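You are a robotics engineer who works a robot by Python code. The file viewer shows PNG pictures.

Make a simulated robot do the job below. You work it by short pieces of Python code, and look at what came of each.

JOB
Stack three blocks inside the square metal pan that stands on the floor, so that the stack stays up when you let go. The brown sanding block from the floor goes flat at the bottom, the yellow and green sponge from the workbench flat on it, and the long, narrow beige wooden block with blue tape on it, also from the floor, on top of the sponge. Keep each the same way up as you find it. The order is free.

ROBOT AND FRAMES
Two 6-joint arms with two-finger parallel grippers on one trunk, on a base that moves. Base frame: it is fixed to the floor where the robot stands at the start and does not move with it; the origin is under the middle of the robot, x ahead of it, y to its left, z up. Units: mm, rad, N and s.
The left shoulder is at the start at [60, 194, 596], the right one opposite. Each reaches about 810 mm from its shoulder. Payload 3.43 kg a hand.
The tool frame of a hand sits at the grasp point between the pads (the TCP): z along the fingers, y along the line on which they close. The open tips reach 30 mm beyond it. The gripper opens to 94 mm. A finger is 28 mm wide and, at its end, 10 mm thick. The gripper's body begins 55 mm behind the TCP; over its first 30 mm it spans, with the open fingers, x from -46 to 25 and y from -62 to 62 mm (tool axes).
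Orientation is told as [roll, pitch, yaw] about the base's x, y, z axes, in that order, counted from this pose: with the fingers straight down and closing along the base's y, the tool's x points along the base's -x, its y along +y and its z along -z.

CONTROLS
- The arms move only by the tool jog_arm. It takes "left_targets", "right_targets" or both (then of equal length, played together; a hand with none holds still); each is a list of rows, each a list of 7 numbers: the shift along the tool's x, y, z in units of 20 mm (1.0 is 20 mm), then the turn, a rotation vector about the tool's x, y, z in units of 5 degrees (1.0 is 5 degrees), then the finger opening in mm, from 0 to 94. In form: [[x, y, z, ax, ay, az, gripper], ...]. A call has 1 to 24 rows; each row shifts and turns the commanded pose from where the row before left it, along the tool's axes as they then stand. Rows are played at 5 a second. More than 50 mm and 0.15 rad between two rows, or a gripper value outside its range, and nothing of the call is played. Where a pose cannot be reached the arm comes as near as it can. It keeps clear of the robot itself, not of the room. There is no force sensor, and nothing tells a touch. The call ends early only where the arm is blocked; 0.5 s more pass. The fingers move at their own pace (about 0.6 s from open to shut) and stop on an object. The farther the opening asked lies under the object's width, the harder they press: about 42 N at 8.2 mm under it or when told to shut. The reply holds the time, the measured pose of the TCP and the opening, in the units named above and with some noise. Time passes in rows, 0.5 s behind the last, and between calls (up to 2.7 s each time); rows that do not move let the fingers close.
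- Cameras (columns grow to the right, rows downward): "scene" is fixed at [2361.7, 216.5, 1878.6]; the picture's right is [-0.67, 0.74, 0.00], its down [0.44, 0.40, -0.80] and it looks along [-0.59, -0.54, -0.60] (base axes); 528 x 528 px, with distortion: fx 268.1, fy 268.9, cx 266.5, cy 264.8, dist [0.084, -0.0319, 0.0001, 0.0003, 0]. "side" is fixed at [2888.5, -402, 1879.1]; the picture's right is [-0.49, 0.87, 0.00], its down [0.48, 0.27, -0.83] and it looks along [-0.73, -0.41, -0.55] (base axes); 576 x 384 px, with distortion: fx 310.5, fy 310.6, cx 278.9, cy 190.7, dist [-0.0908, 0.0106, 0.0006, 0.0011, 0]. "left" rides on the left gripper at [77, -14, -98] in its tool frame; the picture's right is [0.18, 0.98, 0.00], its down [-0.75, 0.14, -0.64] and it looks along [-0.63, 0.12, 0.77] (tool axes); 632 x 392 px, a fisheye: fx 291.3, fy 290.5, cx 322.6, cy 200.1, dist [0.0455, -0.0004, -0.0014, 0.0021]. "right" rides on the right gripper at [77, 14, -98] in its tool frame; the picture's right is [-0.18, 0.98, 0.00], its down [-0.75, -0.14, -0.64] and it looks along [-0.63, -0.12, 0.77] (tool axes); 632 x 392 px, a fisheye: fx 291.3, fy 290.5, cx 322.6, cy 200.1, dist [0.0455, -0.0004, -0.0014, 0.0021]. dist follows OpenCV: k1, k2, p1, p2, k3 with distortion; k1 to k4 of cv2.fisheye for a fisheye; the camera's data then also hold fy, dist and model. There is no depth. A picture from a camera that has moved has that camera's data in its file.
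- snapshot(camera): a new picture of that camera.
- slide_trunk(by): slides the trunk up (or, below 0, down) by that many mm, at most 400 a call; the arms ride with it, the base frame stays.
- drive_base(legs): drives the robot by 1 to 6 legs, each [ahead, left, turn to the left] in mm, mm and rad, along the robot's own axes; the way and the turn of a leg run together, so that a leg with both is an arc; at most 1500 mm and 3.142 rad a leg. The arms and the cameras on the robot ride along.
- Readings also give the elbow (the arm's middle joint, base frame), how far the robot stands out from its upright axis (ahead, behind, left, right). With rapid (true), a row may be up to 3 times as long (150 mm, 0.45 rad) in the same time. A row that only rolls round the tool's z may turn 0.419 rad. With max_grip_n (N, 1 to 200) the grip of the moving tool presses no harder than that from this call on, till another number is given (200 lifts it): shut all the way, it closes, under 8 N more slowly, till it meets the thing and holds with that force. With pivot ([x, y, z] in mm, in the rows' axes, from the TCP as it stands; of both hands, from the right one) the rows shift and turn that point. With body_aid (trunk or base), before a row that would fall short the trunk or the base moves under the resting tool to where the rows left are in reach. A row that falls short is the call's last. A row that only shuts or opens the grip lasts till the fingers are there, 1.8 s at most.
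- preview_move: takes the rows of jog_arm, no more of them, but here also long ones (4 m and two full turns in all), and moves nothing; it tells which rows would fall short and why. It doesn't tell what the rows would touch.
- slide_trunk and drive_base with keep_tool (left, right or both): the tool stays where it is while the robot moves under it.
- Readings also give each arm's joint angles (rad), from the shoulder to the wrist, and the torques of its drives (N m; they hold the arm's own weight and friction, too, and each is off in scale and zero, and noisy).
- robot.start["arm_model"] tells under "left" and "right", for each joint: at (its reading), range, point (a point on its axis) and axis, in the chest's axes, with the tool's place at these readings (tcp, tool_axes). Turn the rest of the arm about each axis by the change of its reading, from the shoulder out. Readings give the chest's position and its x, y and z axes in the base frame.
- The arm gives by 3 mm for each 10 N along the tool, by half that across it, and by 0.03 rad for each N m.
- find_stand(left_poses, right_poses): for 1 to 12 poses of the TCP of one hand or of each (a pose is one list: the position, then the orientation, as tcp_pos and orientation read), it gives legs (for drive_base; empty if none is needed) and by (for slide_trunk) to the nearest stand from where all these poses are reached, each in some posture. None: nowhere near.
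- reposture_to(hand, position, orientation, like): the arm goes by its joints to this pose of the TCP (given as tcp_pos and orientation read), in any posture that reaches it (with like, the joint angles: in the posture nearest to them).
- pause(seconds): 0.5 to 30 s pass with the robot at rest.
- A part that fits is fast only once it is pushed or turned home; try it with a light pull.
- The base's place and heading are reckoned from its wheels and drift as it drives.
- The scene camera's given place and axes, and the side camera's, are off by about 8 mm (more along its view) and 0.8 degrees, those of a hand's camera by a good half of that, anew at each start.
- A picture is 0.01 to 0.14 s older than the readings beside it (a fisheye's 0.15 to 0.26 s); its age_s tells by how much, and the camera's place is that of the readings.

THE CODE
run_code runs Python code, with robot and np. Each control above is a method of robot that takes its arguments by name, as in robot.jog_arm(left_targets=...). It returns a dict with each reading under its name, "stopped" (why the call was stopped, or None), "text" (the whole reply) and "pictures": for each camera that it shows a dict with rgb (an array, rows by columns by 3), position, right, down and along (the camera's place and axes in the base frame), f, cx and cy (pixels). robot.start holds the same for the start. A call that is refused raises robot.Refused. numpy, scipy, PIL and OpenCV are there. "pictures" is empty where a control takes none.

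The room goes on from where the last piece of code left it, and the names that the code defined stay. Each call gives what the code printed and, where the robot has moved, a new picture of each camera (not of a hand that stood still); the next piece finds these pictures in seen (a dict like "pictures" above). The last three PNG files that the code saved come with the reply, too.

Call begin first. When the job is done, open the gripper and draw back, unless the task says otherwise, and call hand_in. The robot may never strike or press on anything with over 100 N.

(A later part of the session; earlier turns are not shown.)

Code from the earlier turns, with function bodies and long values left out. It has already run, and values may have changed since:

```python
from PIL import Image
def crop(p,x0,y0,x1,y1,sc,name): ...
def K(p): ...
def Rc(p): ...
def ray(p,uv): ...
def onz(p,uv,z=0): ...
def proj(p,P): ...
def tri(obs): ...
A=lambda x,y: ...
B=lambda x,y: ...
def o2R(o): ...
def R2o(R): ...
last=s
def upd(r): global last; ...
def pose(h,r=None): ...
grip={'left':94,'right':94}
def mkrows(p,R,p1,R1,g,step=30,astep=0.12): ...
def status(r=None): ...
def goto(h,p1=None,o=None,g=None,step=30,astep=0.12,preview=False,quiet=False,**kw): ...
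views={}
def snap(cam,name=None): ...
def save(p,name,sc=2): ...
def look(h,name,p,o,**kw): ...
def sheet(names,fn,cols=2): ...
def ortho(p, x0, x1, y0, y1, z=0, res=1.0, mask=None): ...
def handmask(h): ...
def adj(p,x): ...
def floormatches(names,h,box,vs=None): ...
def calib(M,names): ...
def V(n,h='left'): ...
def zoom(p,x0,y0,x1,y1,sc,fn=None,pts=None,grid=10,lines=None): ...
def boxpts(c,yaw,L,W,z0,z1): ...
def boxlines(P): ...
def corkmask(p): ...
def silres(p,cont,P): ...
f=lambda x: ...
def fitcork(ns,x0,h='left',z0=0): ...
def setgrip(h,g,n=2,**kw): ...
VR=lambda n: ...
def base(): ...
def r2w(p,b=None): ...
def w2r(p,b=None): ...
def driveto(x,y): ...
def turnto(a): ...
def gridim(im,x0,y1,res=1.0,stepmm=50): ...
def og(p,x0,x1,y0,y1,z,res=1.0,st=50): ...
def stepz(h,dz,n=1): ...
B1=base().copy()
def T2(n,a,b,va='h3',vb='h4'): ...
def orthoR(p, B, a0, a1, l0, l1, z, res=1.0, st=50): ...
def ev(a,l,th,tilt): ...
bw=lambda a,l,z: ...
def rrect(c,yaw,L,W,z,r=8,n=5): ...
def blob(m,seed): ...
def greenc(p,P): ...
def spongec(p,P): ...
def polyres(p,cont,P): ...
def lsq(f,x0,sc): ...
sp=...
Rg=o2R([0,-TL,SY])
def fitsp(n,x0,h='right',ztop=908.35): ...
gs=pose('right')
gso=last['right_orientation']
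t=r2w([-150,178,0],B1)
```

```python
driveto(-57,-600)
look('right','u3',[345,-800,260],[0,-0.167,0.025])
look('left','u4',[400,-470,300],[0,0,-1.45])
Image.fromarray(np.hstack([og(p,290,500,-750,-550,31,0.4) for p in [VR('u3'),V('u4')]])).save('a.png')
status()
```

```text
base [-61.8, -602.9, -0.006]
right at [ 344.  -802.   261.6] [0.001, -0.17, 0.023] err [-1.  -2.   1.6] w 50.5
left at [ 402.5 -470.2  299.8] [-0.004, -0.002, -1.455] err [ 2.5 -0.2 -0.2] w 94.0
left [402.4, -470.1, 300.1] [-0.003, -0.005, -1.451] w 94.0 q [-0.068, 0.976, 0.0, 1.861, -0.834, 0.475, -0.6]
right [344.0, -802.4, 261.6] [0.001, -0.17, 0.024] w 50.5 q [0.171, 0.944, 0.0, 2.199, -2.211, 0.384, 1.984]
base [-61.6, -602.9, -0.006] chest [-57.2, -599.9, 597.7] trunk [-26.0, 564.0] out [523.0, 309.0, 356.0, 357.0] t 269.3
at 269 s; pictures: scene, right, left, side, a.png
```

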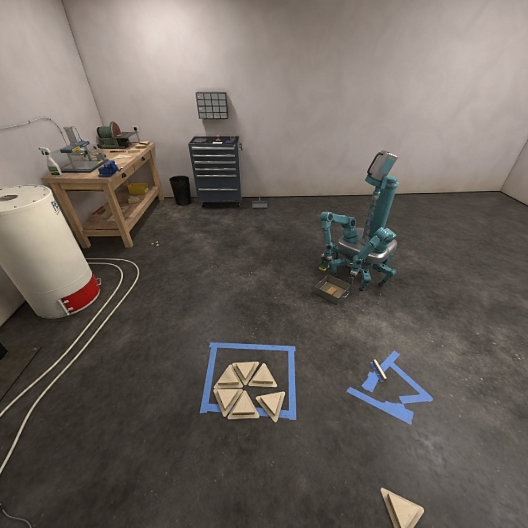

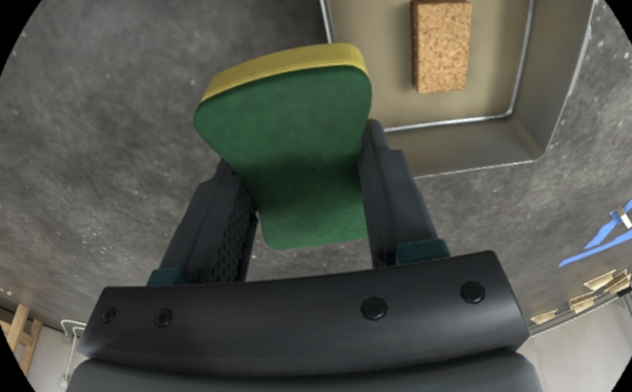

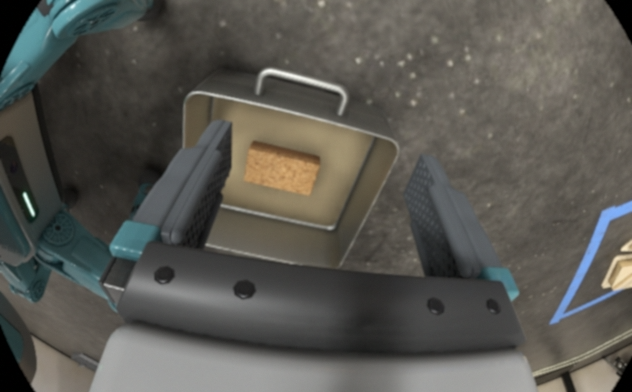

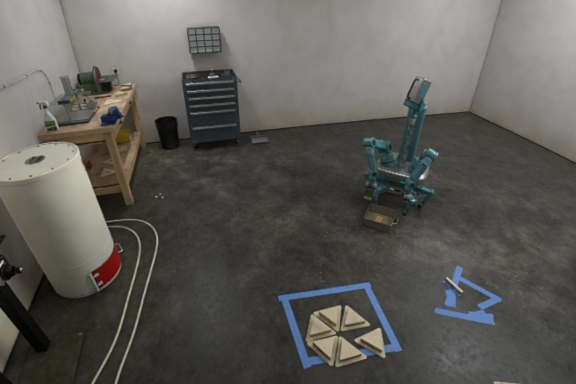

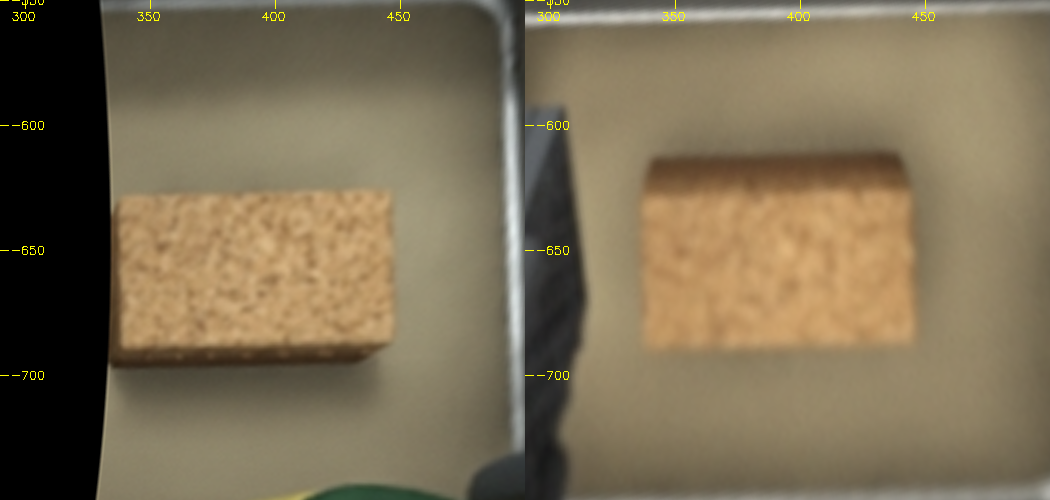

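```python
CK=np.array([392,-657.5]);OS=[0.007,-0.167,0.016]
TP=np.array([CK[0]-6,CK[1]+0.5,70.3])
goto('right',TP+[0,0,180],OS,preview=True);goto('right',TP,OS,preview=True)
goto('left',[400,-450,300],[0,0,-1.45])
goto('right',TP+[0,0,170],OS,step=20)
goto('right',TP+[0,0,70],OS,step=15)
look('right','v1',TP+[0,0,20],OS,step=10)
snap('left','v2');status()
spts=rrect(CK,0.02,95,65,31+20)
zoom(V('v2'),190,80,390,270,5,'a.png',pts=spts);
```

```text
every row is in reach
every row is in reach
left at [ 399.8 -448.9  299.8] [0.005, 0.002, -1.452] err [-0.2  1.1 -0.2] w 94.0
right at [ 385.2 -652.8  238.5] [0.003, -0.161, 0.023] err [-0.8  4.2 -1.8] w 50.5
right at [ 387.4 -658.   139.5] [0.011, -0.168, 0.014] err [ 1.4 -1.  -0.8] w 50.5
right at [ 386.3 -656.4   92.7] [0.011, -0.168, 0.014] err [0.3 0.6 2.4] w 50.5
left [399.9, -449.2, 299.9] [0.005, 0.002, -1.452] w 94.0 q [-0.023, 0.948, 0.0, 1.895, -0.89, 0.461, -0.588]
right [386.2, -656.2, 92.7] [0.011, -0.167, 0.013] w 50.5 q [-0.072, 1.616, 0.0, 1.531, -1.983, 0.377, 2.009]
base [-61.6, -602.9, -0.006] chest [-57.2, -599.9, 597.7] trunk [-26.0, 564.0] out [519.0, 309.0, 356.0, 355.0] t 276.1
at 276 s; pictures: scene, right, left, side, a.png
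```

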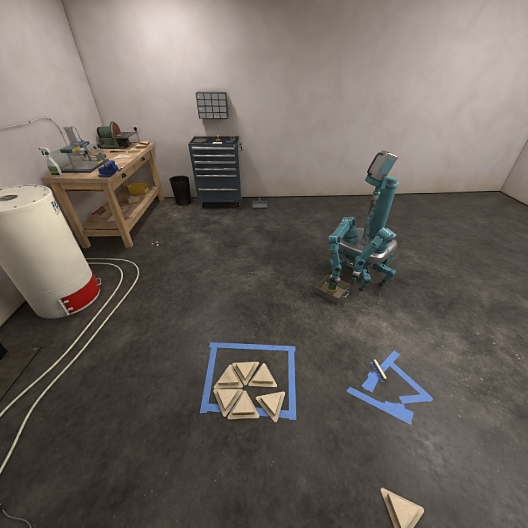

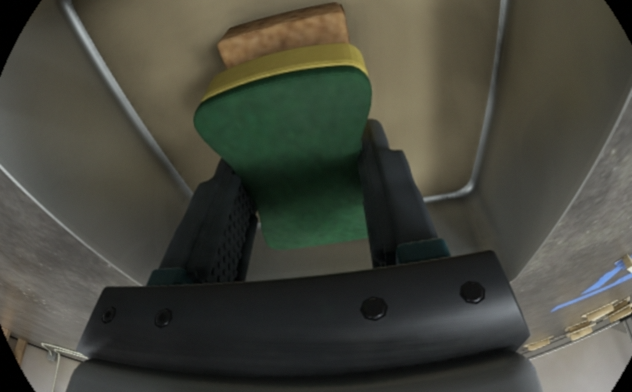

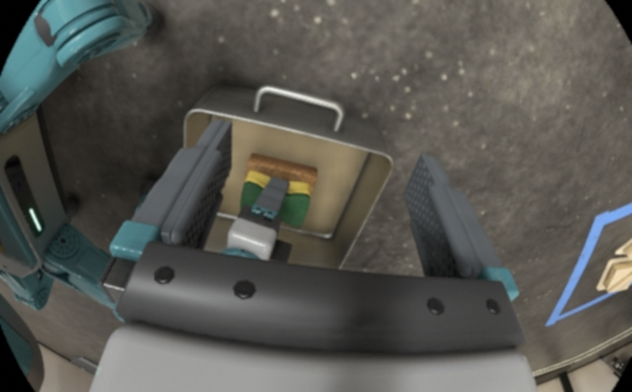

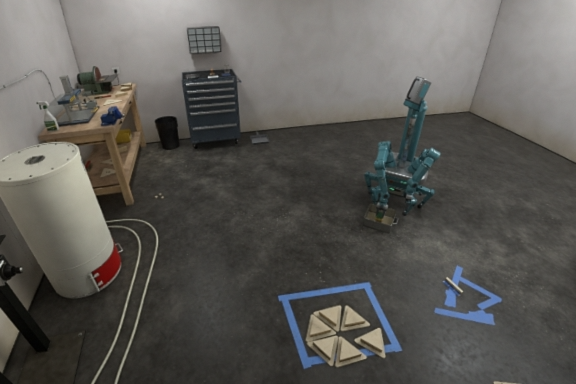

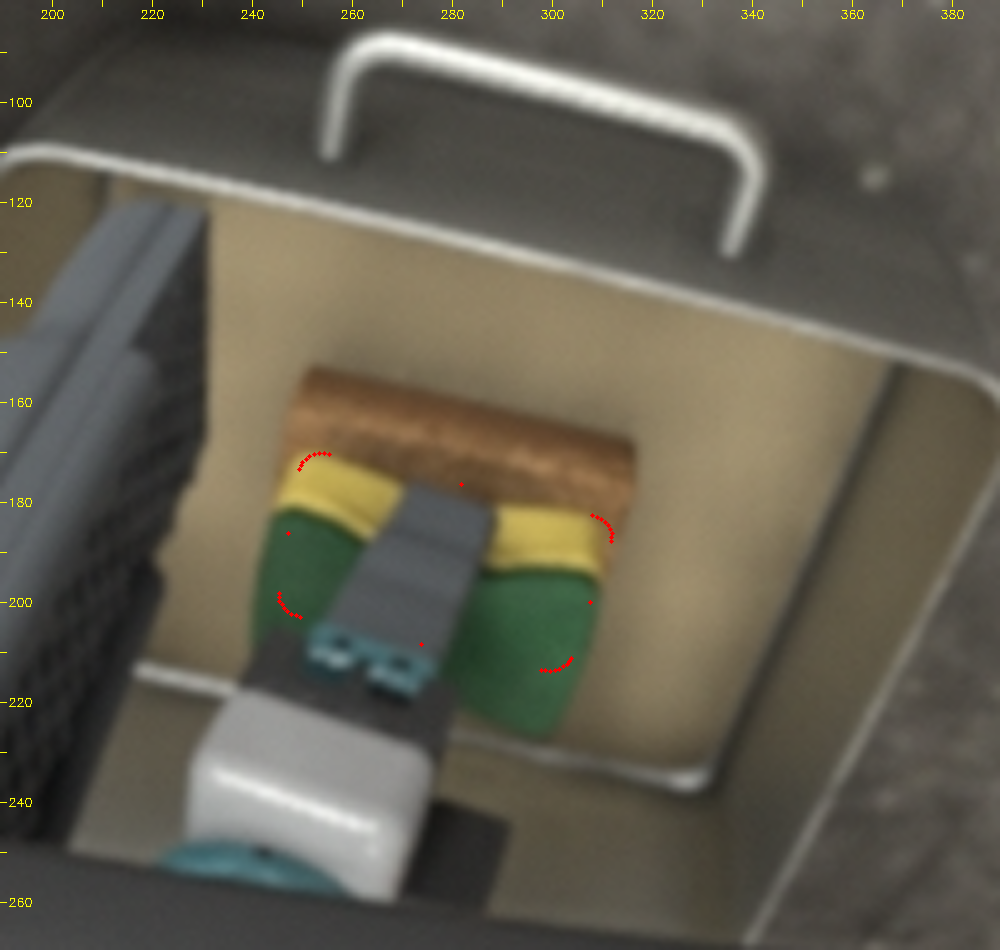

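```python
def stepw(h,d,n=1):
    _,R=pose(h);t=R.T@np.array(d,float)/20/n
    r=upd(robot.jog_arm(**{h+'_targets':[[*map(float,t),0,0,0,grip[h]]]*n}))
    print(r[h+'_tcp_pos'],r[h+'_orientation'],r[h+'_joint torques'],r[h+'_gripper_width']); return r
stepw('right',[0,-0.5,-15],3)
ims=[]
for i in range(4):
    stepw('right',[0,0,-2]);snap('right','w%d'%i);ims.append(zoom(views['w%d'%i],170,0,400,130,2.5))
Image.fromarray(np.vstack([np.hstack(ims[:2]),np.hstack(ims[2:])])).save('a.png')
snap('left','v3');zoom(V('v3'),220,130,350,240,7,'b.png');
```

```text
[384.6, -655.4, 77.1] [0.011, -0.165, 0.013] [-5.06, -15.24, -0.81, -1.51, -0.1, 0.15, -0.02] 50.5
[385.9, -658.2, 74.4] [0.01, -0.168, 0.013] [-5.06, -15.02, -0.54, -1.5, -0.04, 0.06, -0.12] 50.5
[387.1, -657.0, 73.5] [0.009, -0.167, 0.014] [-5.31, -14.6, -0.35, -2.23, -0.01, 0.07, -0.12] 50.5
[386.6, -656.5, 71.8] [0.009, -0.167, 0.014] [-4.54, -13.66, -0.56, -1.97, 0.04, 0.06, -0.11] 50.9
[387.7, -657.9, 69.4] [0.01, -0.168, 0.013] [-3.94, -13.41, -0.32, -0.74, -0.02, 0.13, -0.1] 50.9
at 279 s; pictures: scene, right, side, a.png, b.png
```

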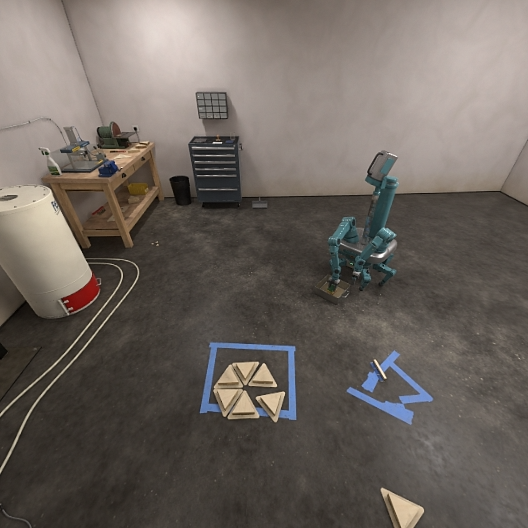

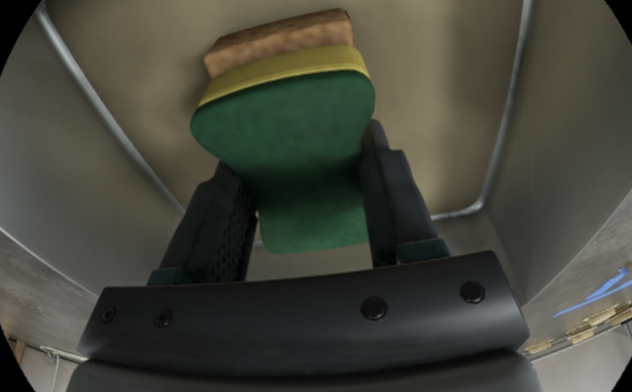

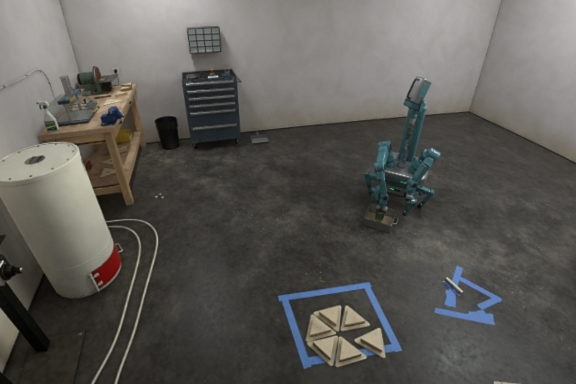

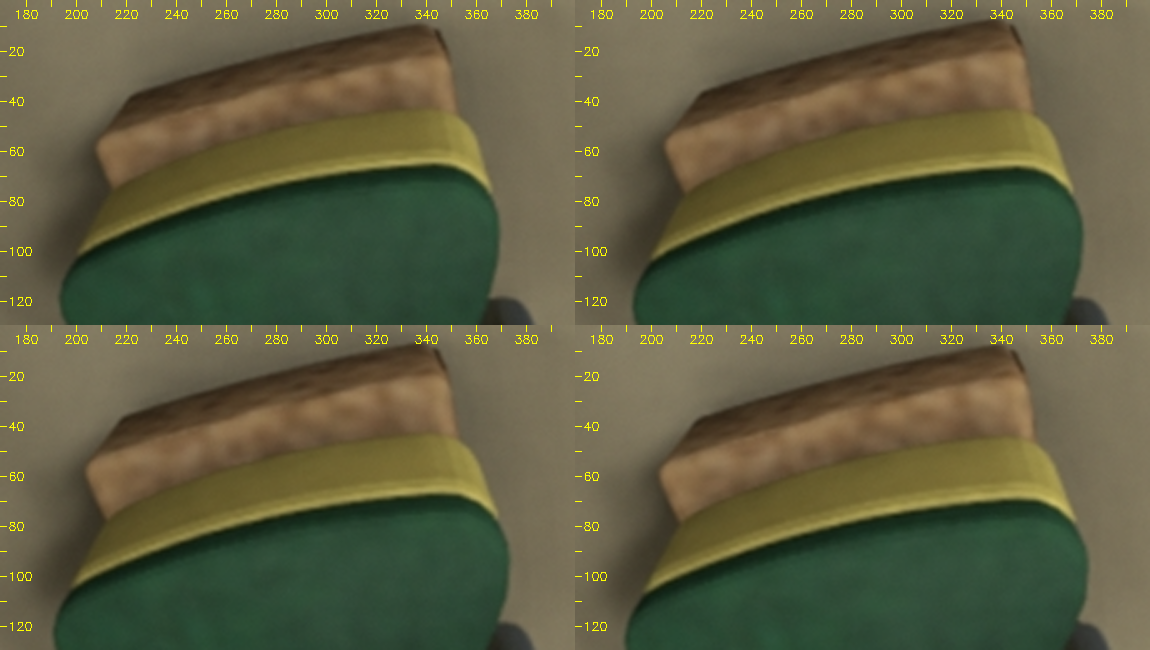

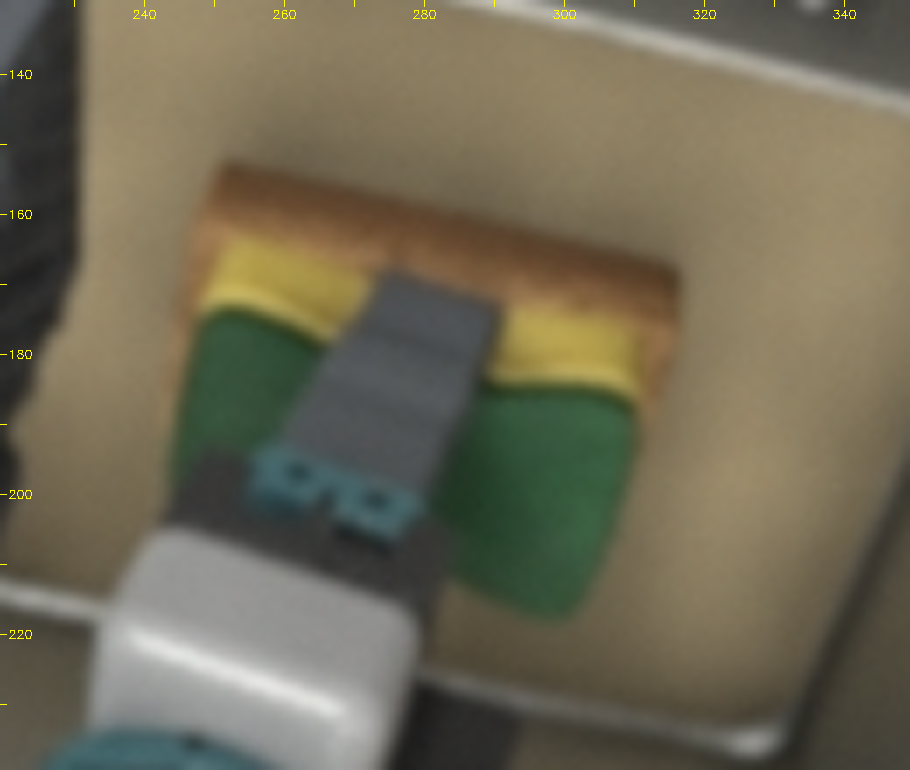

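```python
stepw('right',[0,0,2.5])
grip['right']=90
upd(robot.jog_arm(right_targets=[[0,0,0,0,0,0,g] for g in (56,60,64,68,74,82,90,90)]));print(last['right_gripper_width'])
p,R=pose('right')
look('right','x1',p+[0,0,55],None,step=10)
look('right','x2',[370,-657,230],[0,0,0.02],step=20,g=94)
snap('left','x3')
sheet(['x1','x2','x3'],'a.png')
Image.fromarray(np.hstack([og(p,290,500,-750,-550,62,0.4) for p in [VR('x2'),V('x3')]])).save('b.png')
```

```text
[386.4, -658.2, 71.1] [0.01, -0.168, 0.013] [-4.44, -14.41, -0.46, -1.01, -0.07, 0.24, -0.05] 50.9
90.3
right at [ 387.2 -658.4  125.5] [0.006, -0.17, 0.013] err [ 1.1 -1.3 -0.5] w 90.3
right at [ 368.8 -655.9  231.3] [0.002, -0.001, 0.017] err [-1.2  1.1  1.3] w 93.9
at 286 s; pictures: scene, right, side, a.png, b.png
```

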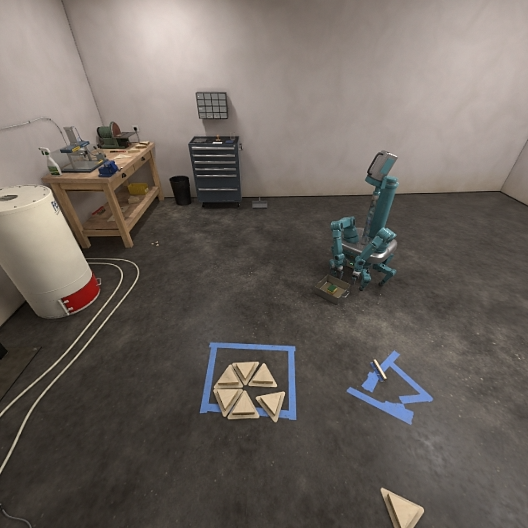

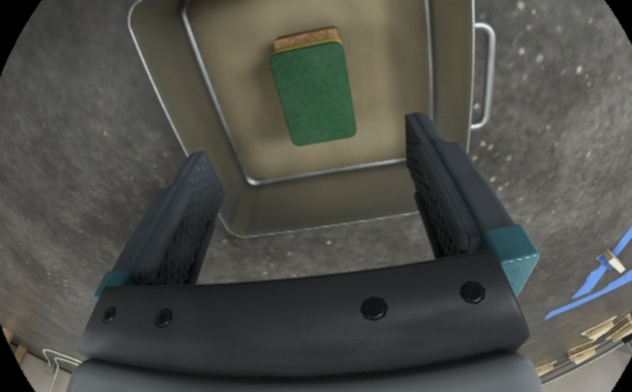

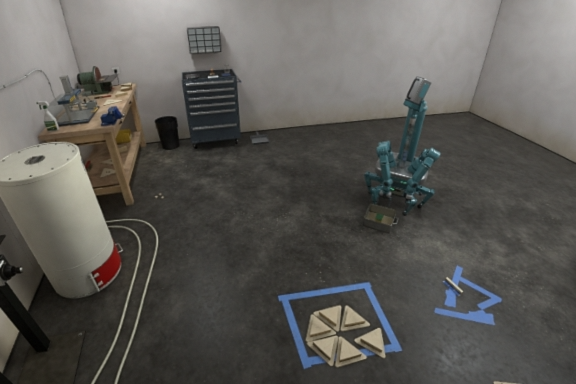

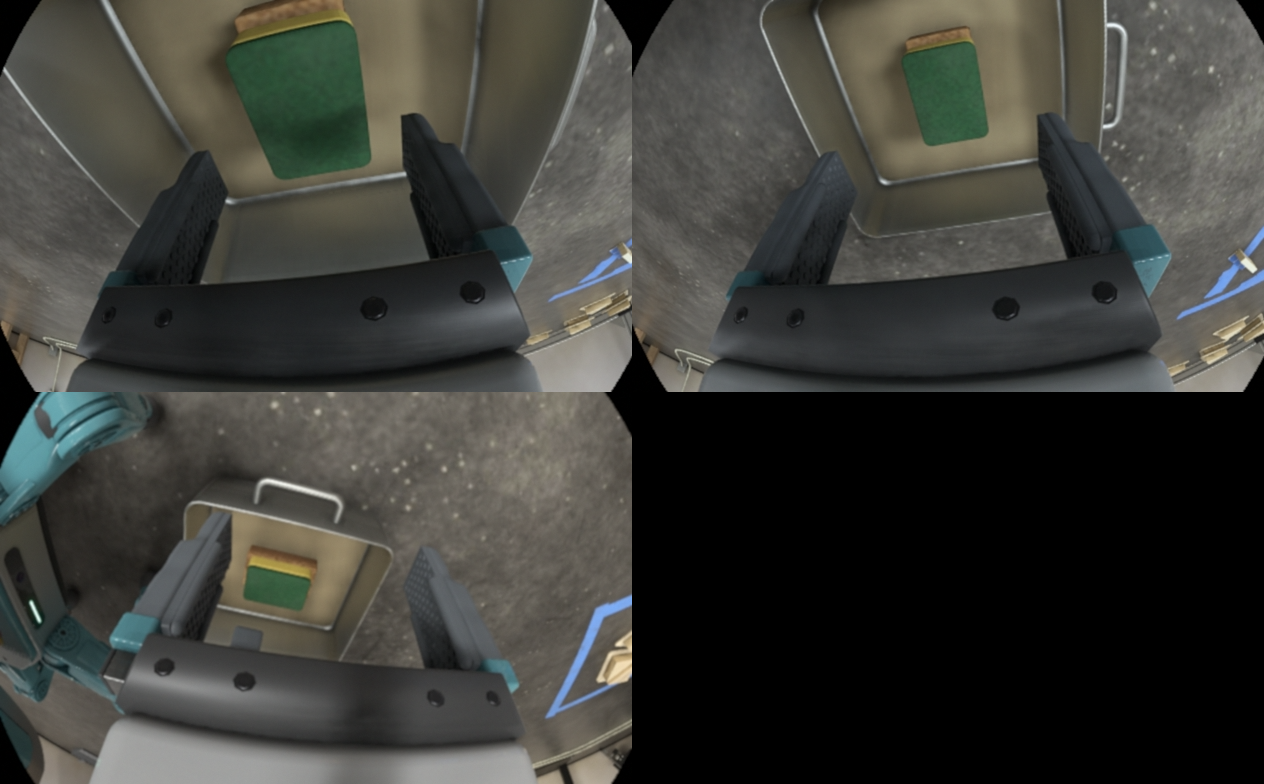

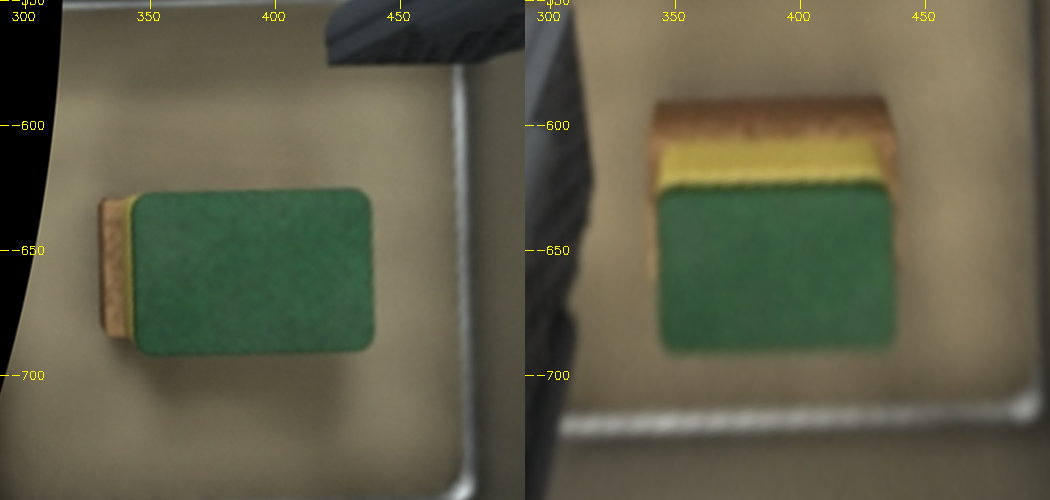

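```python
goto('right',r2w([400,-220,380]),[0,0,0])
goto('left',r2w([400,130,330]),[0,0,0])
driveto(-170,-600);driveto(-170,10);driveto(400,10)
upd(robot.pause(seconds=0.5));snap('left','y0');status();save(views['y0'],'a.png')
```

```text
right at [ 338.5 -823.3  378.4] [0.0, 0.001, 0.001] err [ 1.4  2.  -1.6] w 93.9
left at [ 336.7 -476.   329.7] [0.001, 0.003, 0.006] err [-2.5 -0.7 -0.3] w 94.0
base [-163.4, -598.1, 0.001]
base [-167.5, 20.1, -0.003]
base [384.0, 12.4, 0.007]
left [778.1, 140.5, 330.7] [0.0, 0.007, 0.013] w 94.0 q [-0.129, 0.827, 0.0, 2.149, -1.031, 0.405, 1.136]
right [783.8, -205.0, 377.6] [0.001, -0.001, 0.01] w 93.9 q [0.091, 0.586, 0.0, 2.187, -0.834, 0.478, 0.675]
base [380.4, 11.6, 0.005] chest [383.1, 12.1, 596.4] trunk [-26.0, 564.0] out [453.0, 313.0, 355.0, 360.0] t 310.2
at 310 s; pictures: scene, right, left, side, a.png
```

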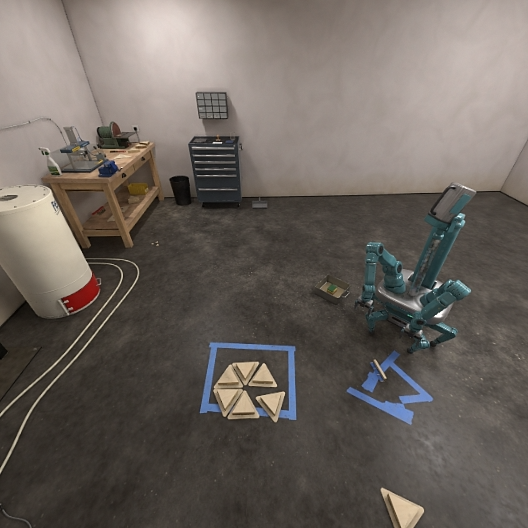

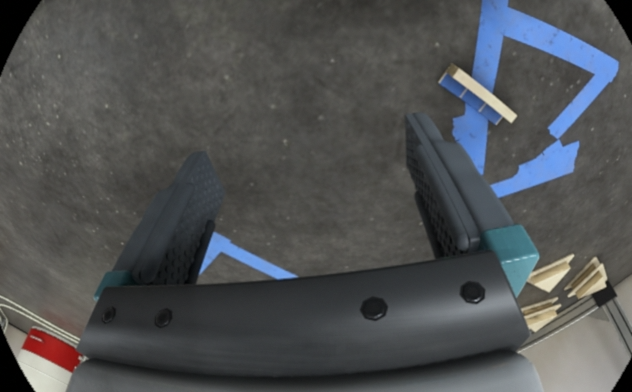

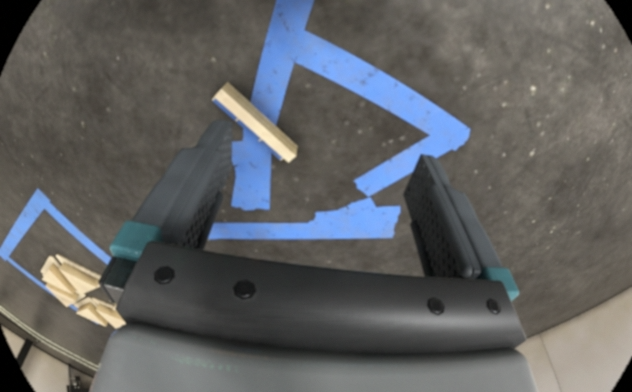

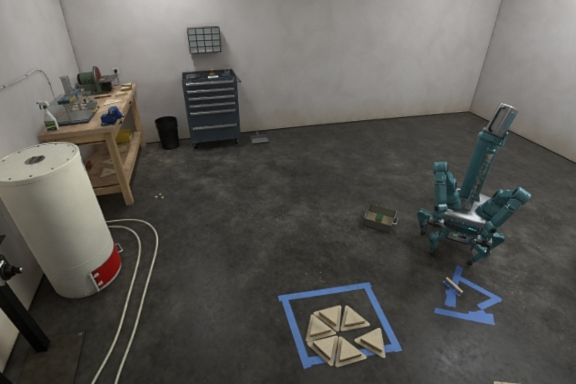

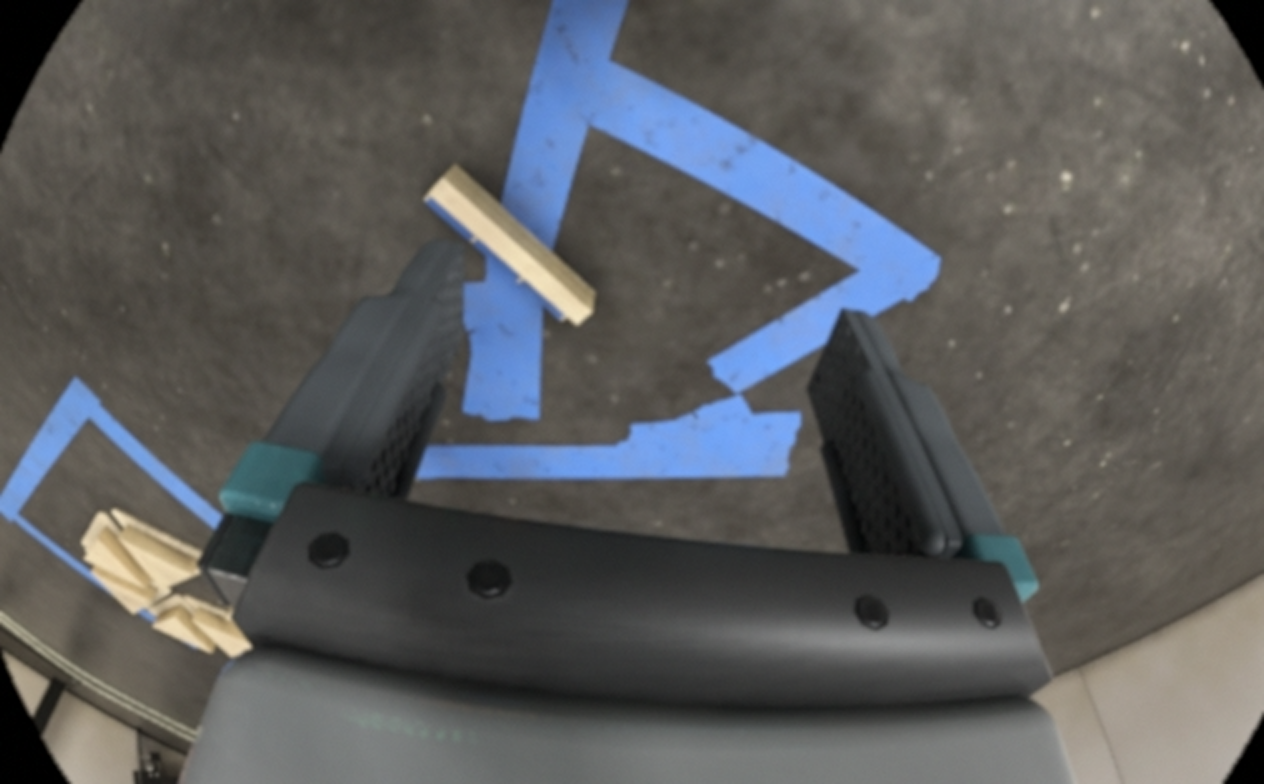

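```python
print(onz(V('y0'),[(218,94),(290,157)],30))
driveto(440,-20)
look('left','y1',[870,15,150],[0,0,0.95])
look('left','y2',[900,0,130],[0,0,2.2])
look('left','y3',[840,70,130],[0,0,-0.6])
look('left','y4',[890,40,170],[0,0,0.2])
sheet(['y1','y2','y3','y4'],'a.png');status()
```

```text
[[859.6   1.8  30. ]
 [947.8 121.3  30. ]]
base [444.2, -19.5, 0.011]
left at [871.8  14.5 149.9] [0.004, -0.003, 0.953] err [ 1.8 -0.5 -0.1] w 94.0
left at [895.1   2.8 131.5] [0.013, 0.003, 1.913] err [-4.9  2.8  1.5] w 94.0
left at [838.7  69.7 131.6] [-0.001, 0.001, -0.603] err [-1.3 -0.3  1.6] w 94.0
left at [889.7  41.1 170. ] [0.005, 0.004, 0.205] err [-0.3  1.1  0. ] w 94.0
left [889.5, 41.0, 169.9] [0.003, 0.004, 0.202] w 94.0 q [-0.143, 1.403, 0.0, 1.607, -1.094, 0.393, 1.408]
right [844.6, -234.7, 377.5] [0.001, -0.001, 0.011] w 93.9 q [0.089, 0.585, 0.0, 2.187, -0.833, 0.478, 0.674]
base [444.1, -19.5, 0.011] chest [444.1, -17.0, 596.7] trunk [-26.0, 564.0] out [495.0, 306.0, 355.0, 360.0] t 325.2
at 325 s; pictures: scene, right, left, side, a.png
```

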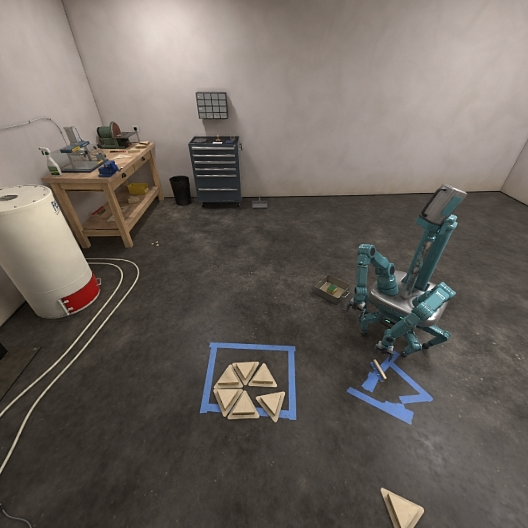

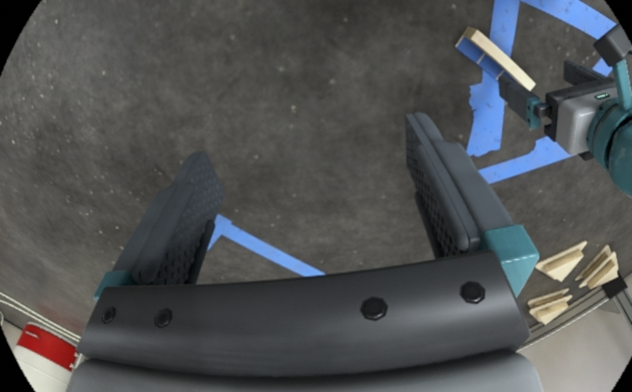

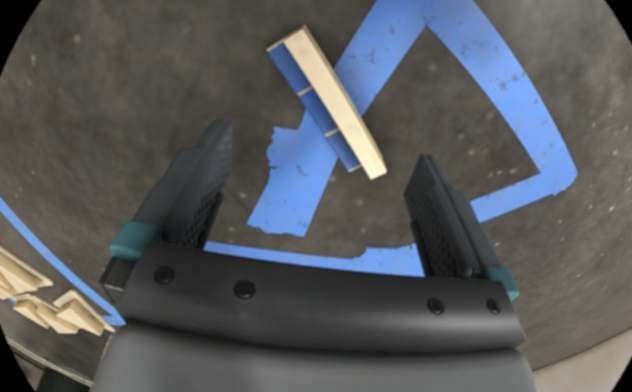

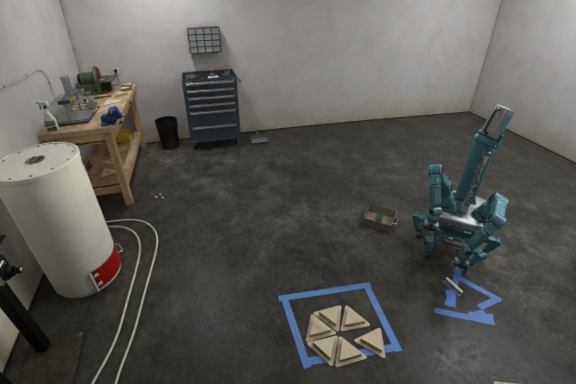

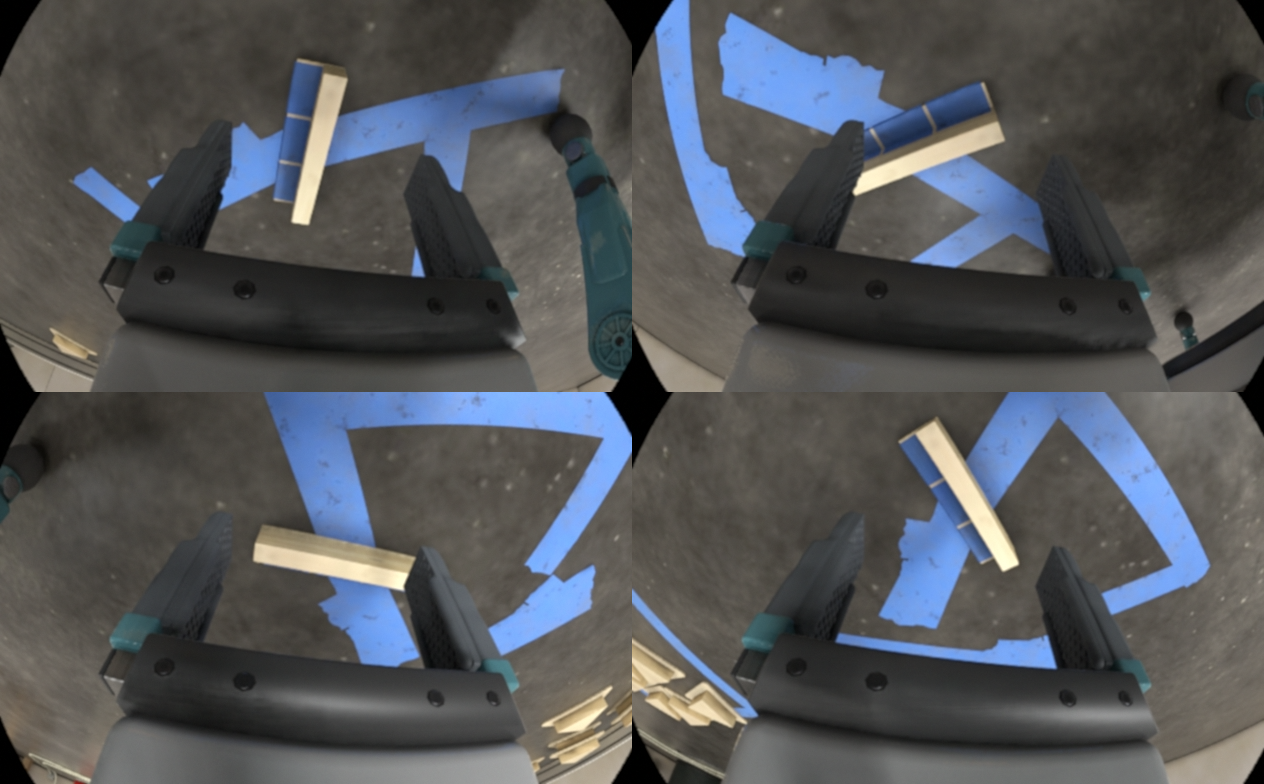

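```python
Image.fromarray(np.hstack([zoom(V('y1'),255,40,365,240,5),zoom(V('y4'),255,10,400,210,5)])).save('a.png')
Image.fromarray(np.vstack([zoom(V('y2'),200,65,400,205,5),zoom(V('y3'),235,115,435,210,5)])).save('b.png')
```

```text
at 325 s; pictures: a.png, b.png
```

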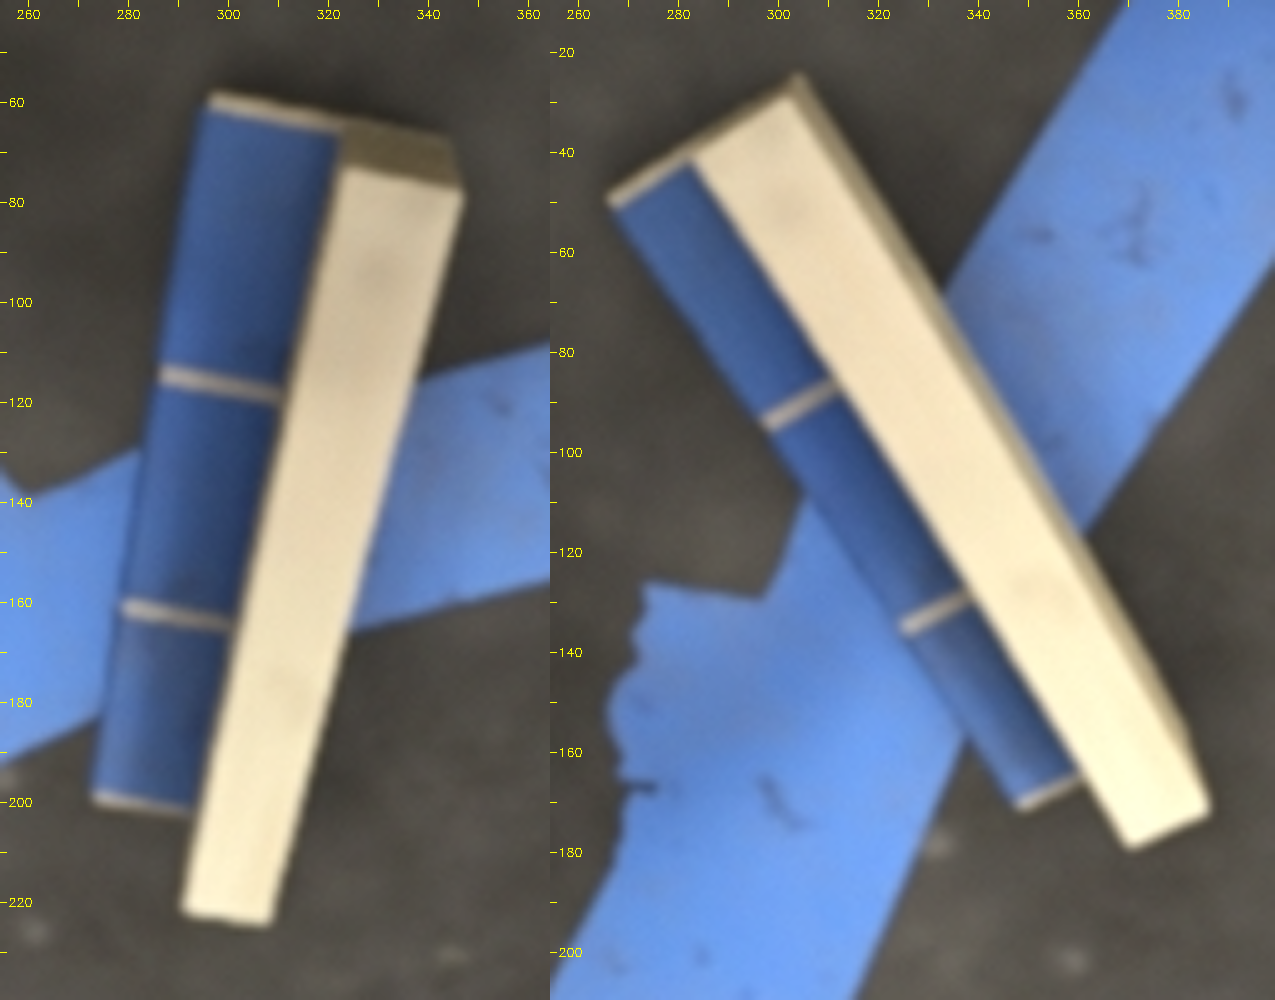

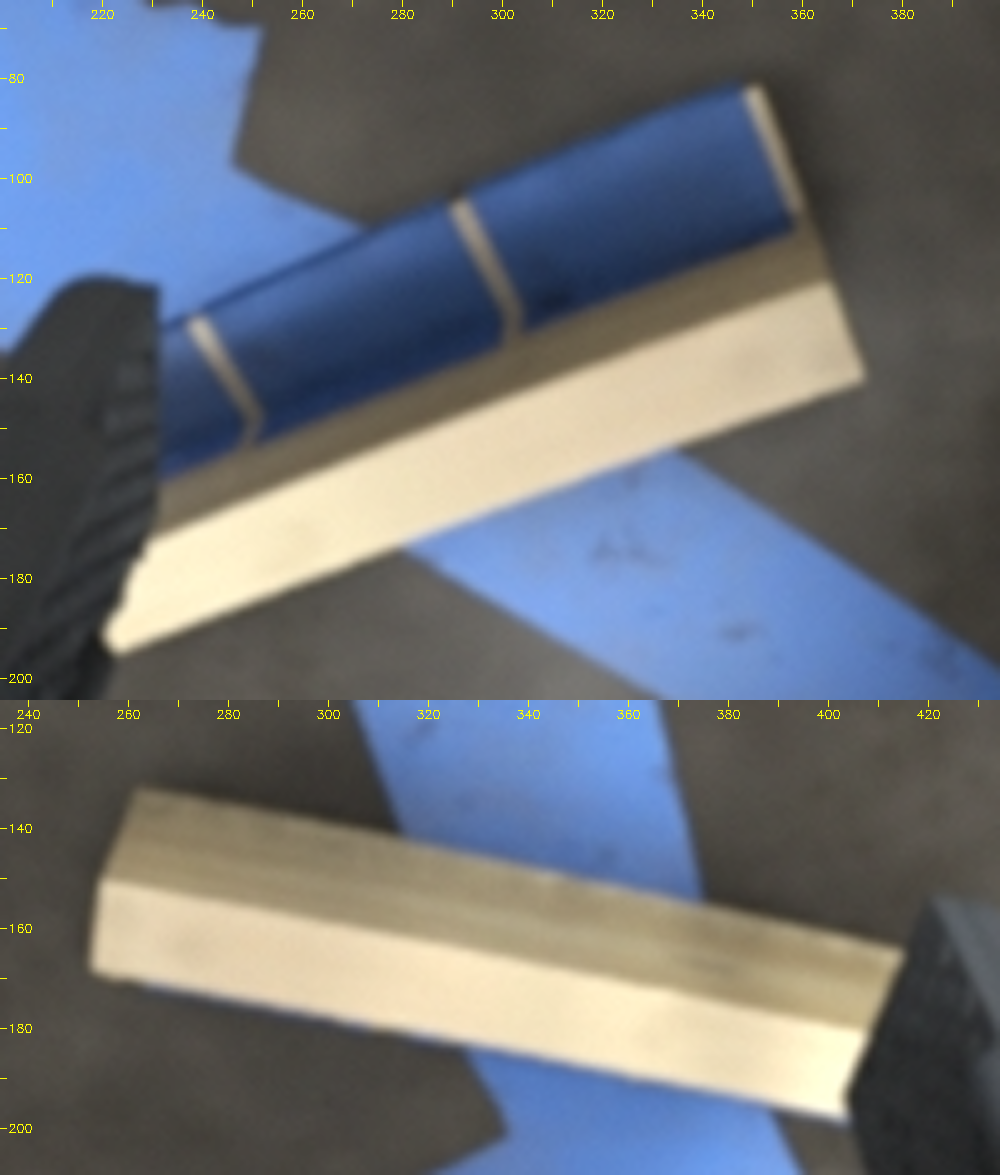

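```python
f1=lambda x,y:(255+(x+.5)/5-.5,40+(y+.5)/5-.5); f4=lambda x,y:(255+(x-550+.5)/5-.5,10+(y+.5)/5-.5)
f2=lambda x,y:(200+(x+.5)/5-.5,65+(y+.5)/5-.5); f3=lambda x,y:(235+(x+.5)/5-.5,115+(y-700+.5)/5-.5)
C_={}
for n,obs in {
 'top near flange':[('y1',f1(341,166)),('y4',f4(690,156)),('y2',f2(829,281)),('y3',f3(90,972))],
 'top near back':[('y1',f1(464,190)),('y4',f4(790,96)),('y2',f2(866,380)),('y3',f3(101,878))],
 'top far flange':[('y1',f1(181,914)),('y4',f4(1129,851))],
 'top far back':[('y1',f1(272,926)),('y4',f4(1212,811)),('y2',f2(118,657))],
 'bot near back':[('y1',f1(452,140)),('y4',f4(800,72)),('y3',f3(136,787))],
 'flange near':[('y1',f1(209,92)),('y4',f4(607,198)),('y2',f2(760,84))],
 'flange far':[('y1',f1(91,803)),('y4',f4(1018,810))],
 'gap1':[('y1',f1(160,373)),('y4',f4(763,426)),('y2',f2(459,201))],
 }.items():
    X,e=tri([(V(a),b) for a,b in obs]);C_[n]=X;print(n,X,e)
a=(C_['top near flange']+C_['top near back'])/2;b=(C_['top far flange']+C_['top far back'])/2
LB=(a+b)/2;LY=np.arctan2(*(b-a)[1::-1]);ul=np.array([np.cos(LY),np.sin(LY),0]);vl=np.array([-ul[1],ul[0],0])
print(LB,LY,np.linalg.norm(b-a))
for n,X in C_.items(): print(n,np.round([(X-LB)@ul,(X-LB)@vl,X[2]],1))
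```

```text
top near flange [863.2  -4.7  32.9] [array([0.8, 0.7]), array([-0.2,  1. ]), array([ 0.5, -0.8]), array([-0.5, -0.4])]
top near back [848.6   6.2  32.6] [array([0.4, 1. ]), array([-0.3,  0.6]), array([ 0.4, -0.6]), array([-0.5, -0.5])]
top far flange [957.2 119.8  31.9] [array([ 0.1, -0.1]), array([-0. ,  0.2])]
top far back [934.6 120.4  40.3] [array([ 1.6, -2.8]), array([-3.8, -4.2]), array([-6.8,  6.1])]
bot near back [848.4   6.1   0.8] [array([0.1, 0.1]), array([-0.1,  0.9]), array([-0.7, -0.6])]
flange near [880.8 -18.2   2.5] [array([0.7, 0.4]), array([-0.1,  0.4]), array([ 0.3, -0.6])]
flange far [974.1 104.9   3.4] [array([ 0.4, -0.4]), array([-0.1,  0.5])]
gap1 [912.1  23.3   2.8] [array([0.3, 0.2]), array([0.1, 0.4]), array([ 0.4, -0.4])]
[900.9  60.4  34.4] 0.9247486924549654 149.50748500668985
top near flange [-74.7  -9.1  32.9]
top near back [-74.8   9.1  32.6]
top far flange [81.3 -9.3 31.9]
top far back [68.2  9.3 40.3]
bot near back [-75.    9.2   0.8]
flange near [-74.9 -31.3   2.5]
flange far [ 79.6 -31.6   3.4]
gap1 [-22.9 -31.3   2.8]
at 325 s; pictures: none, as the robot has not moved
```

```python
LC=LB+3.1*ul;LY=0.924
def lpts(c,yaw,z0=0):
    u=np.array([np.cos(yaw),np.sin(yaw),0]);v=np.array([-u[1],u[0],0]);c=np.array([c[0],c[1],z0])
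    return np.array([c+a*u+b*v+[0,0,z] for a in(-78,78) for b,z in[(9.1,32.5),(-9.1,32.5),(9.1,0),(-31.3,3)]])
goto('left',[*LC[:2],39],[0,0,LY],preview=True)
goto('left',[*LC[:2],130],[0,0,LY],g=60)
look('left','z1',[*LC[:2],76],[0,0,LY],step=12)
zoom(V('z1'),170,0,470,280,3.5,'a.png',pts=lpts(LC,LY));
```

```text
every row is in reach
left at [905.4  62.8 130. ] [-0.002, -0.001, 0.93] err [ 2.6 -0.1  0. ] w 60.1
left at [902.2  65.1  77.6] [-0.001, 0.0, 0.918] err [-0.6  2.2  1.6] w 60.1
at 329 s; pictures: scene, left, side, a.png
```

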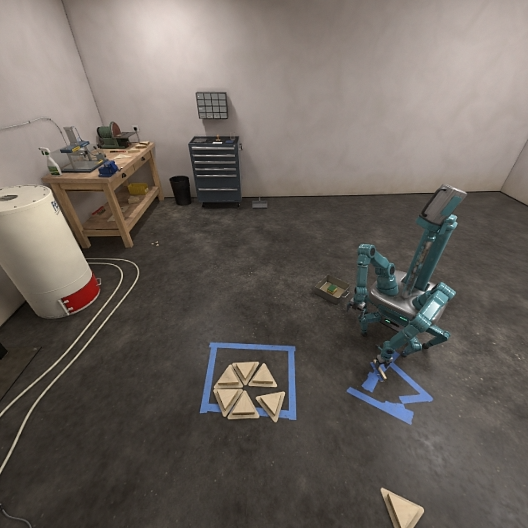

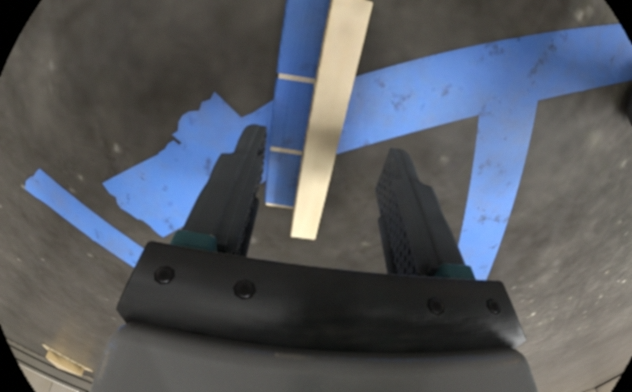

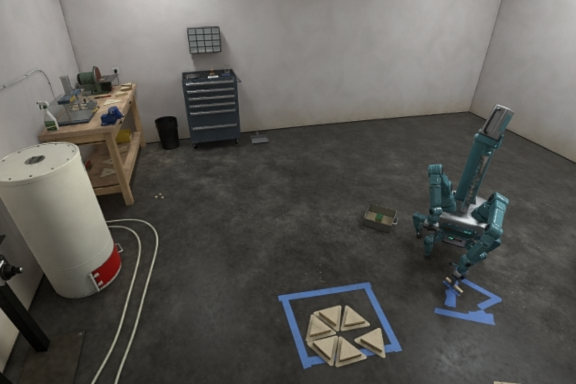

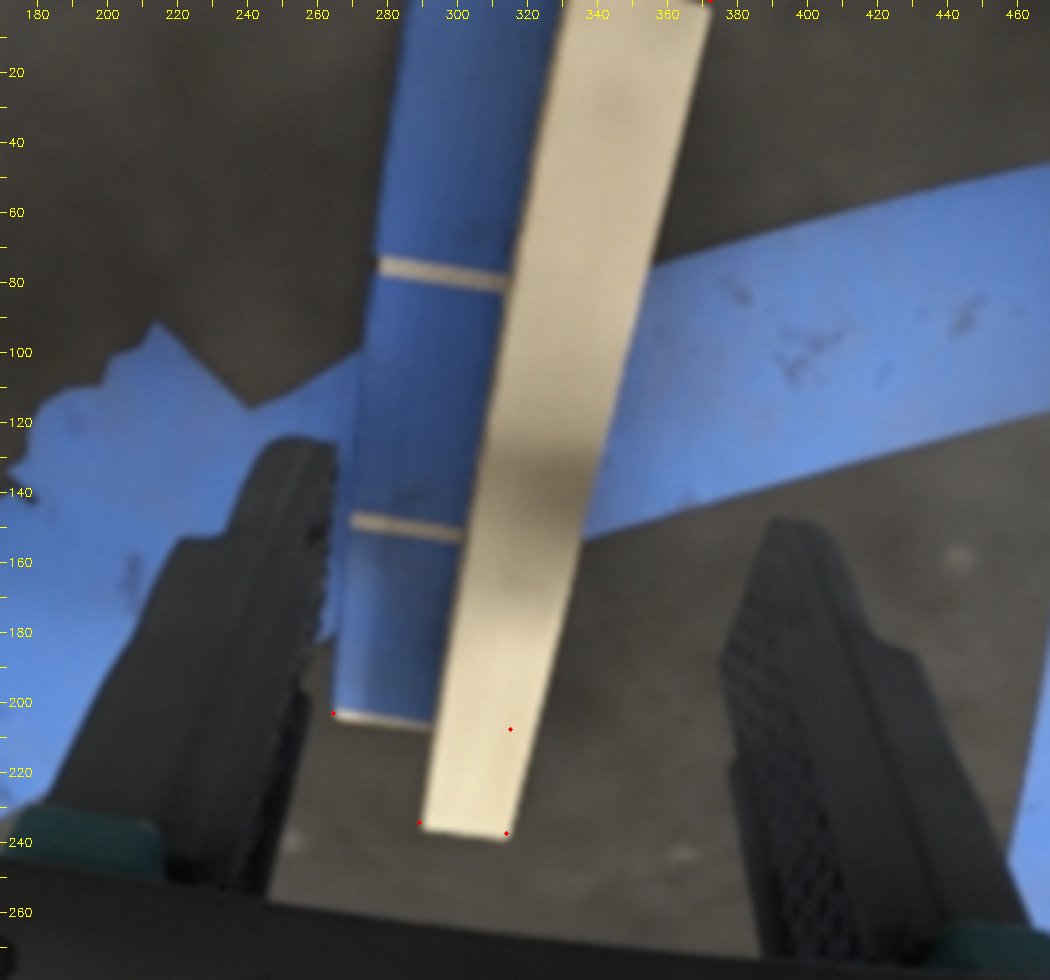

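```python
look('left','z2',[*LC[:2],40],[0,0,LY],step=8)
p,R=pose('left');print('offset along/lat',(p-LC)@ul,(p-LC)@vl)
zoom(V('z2'),170,0,470,280,3.5,'a.png',pts=lpts(LC,LY));
```

```text
left at [900.7  62.9  38.2] [0.001, 0.002, 0.925] err [-2.1 -0.  -1.8] w 60.1
offset along/lat -0.6773049955364648 -0.43082469223476155
at 331 s; pictures: scene, left, side, a.png
```

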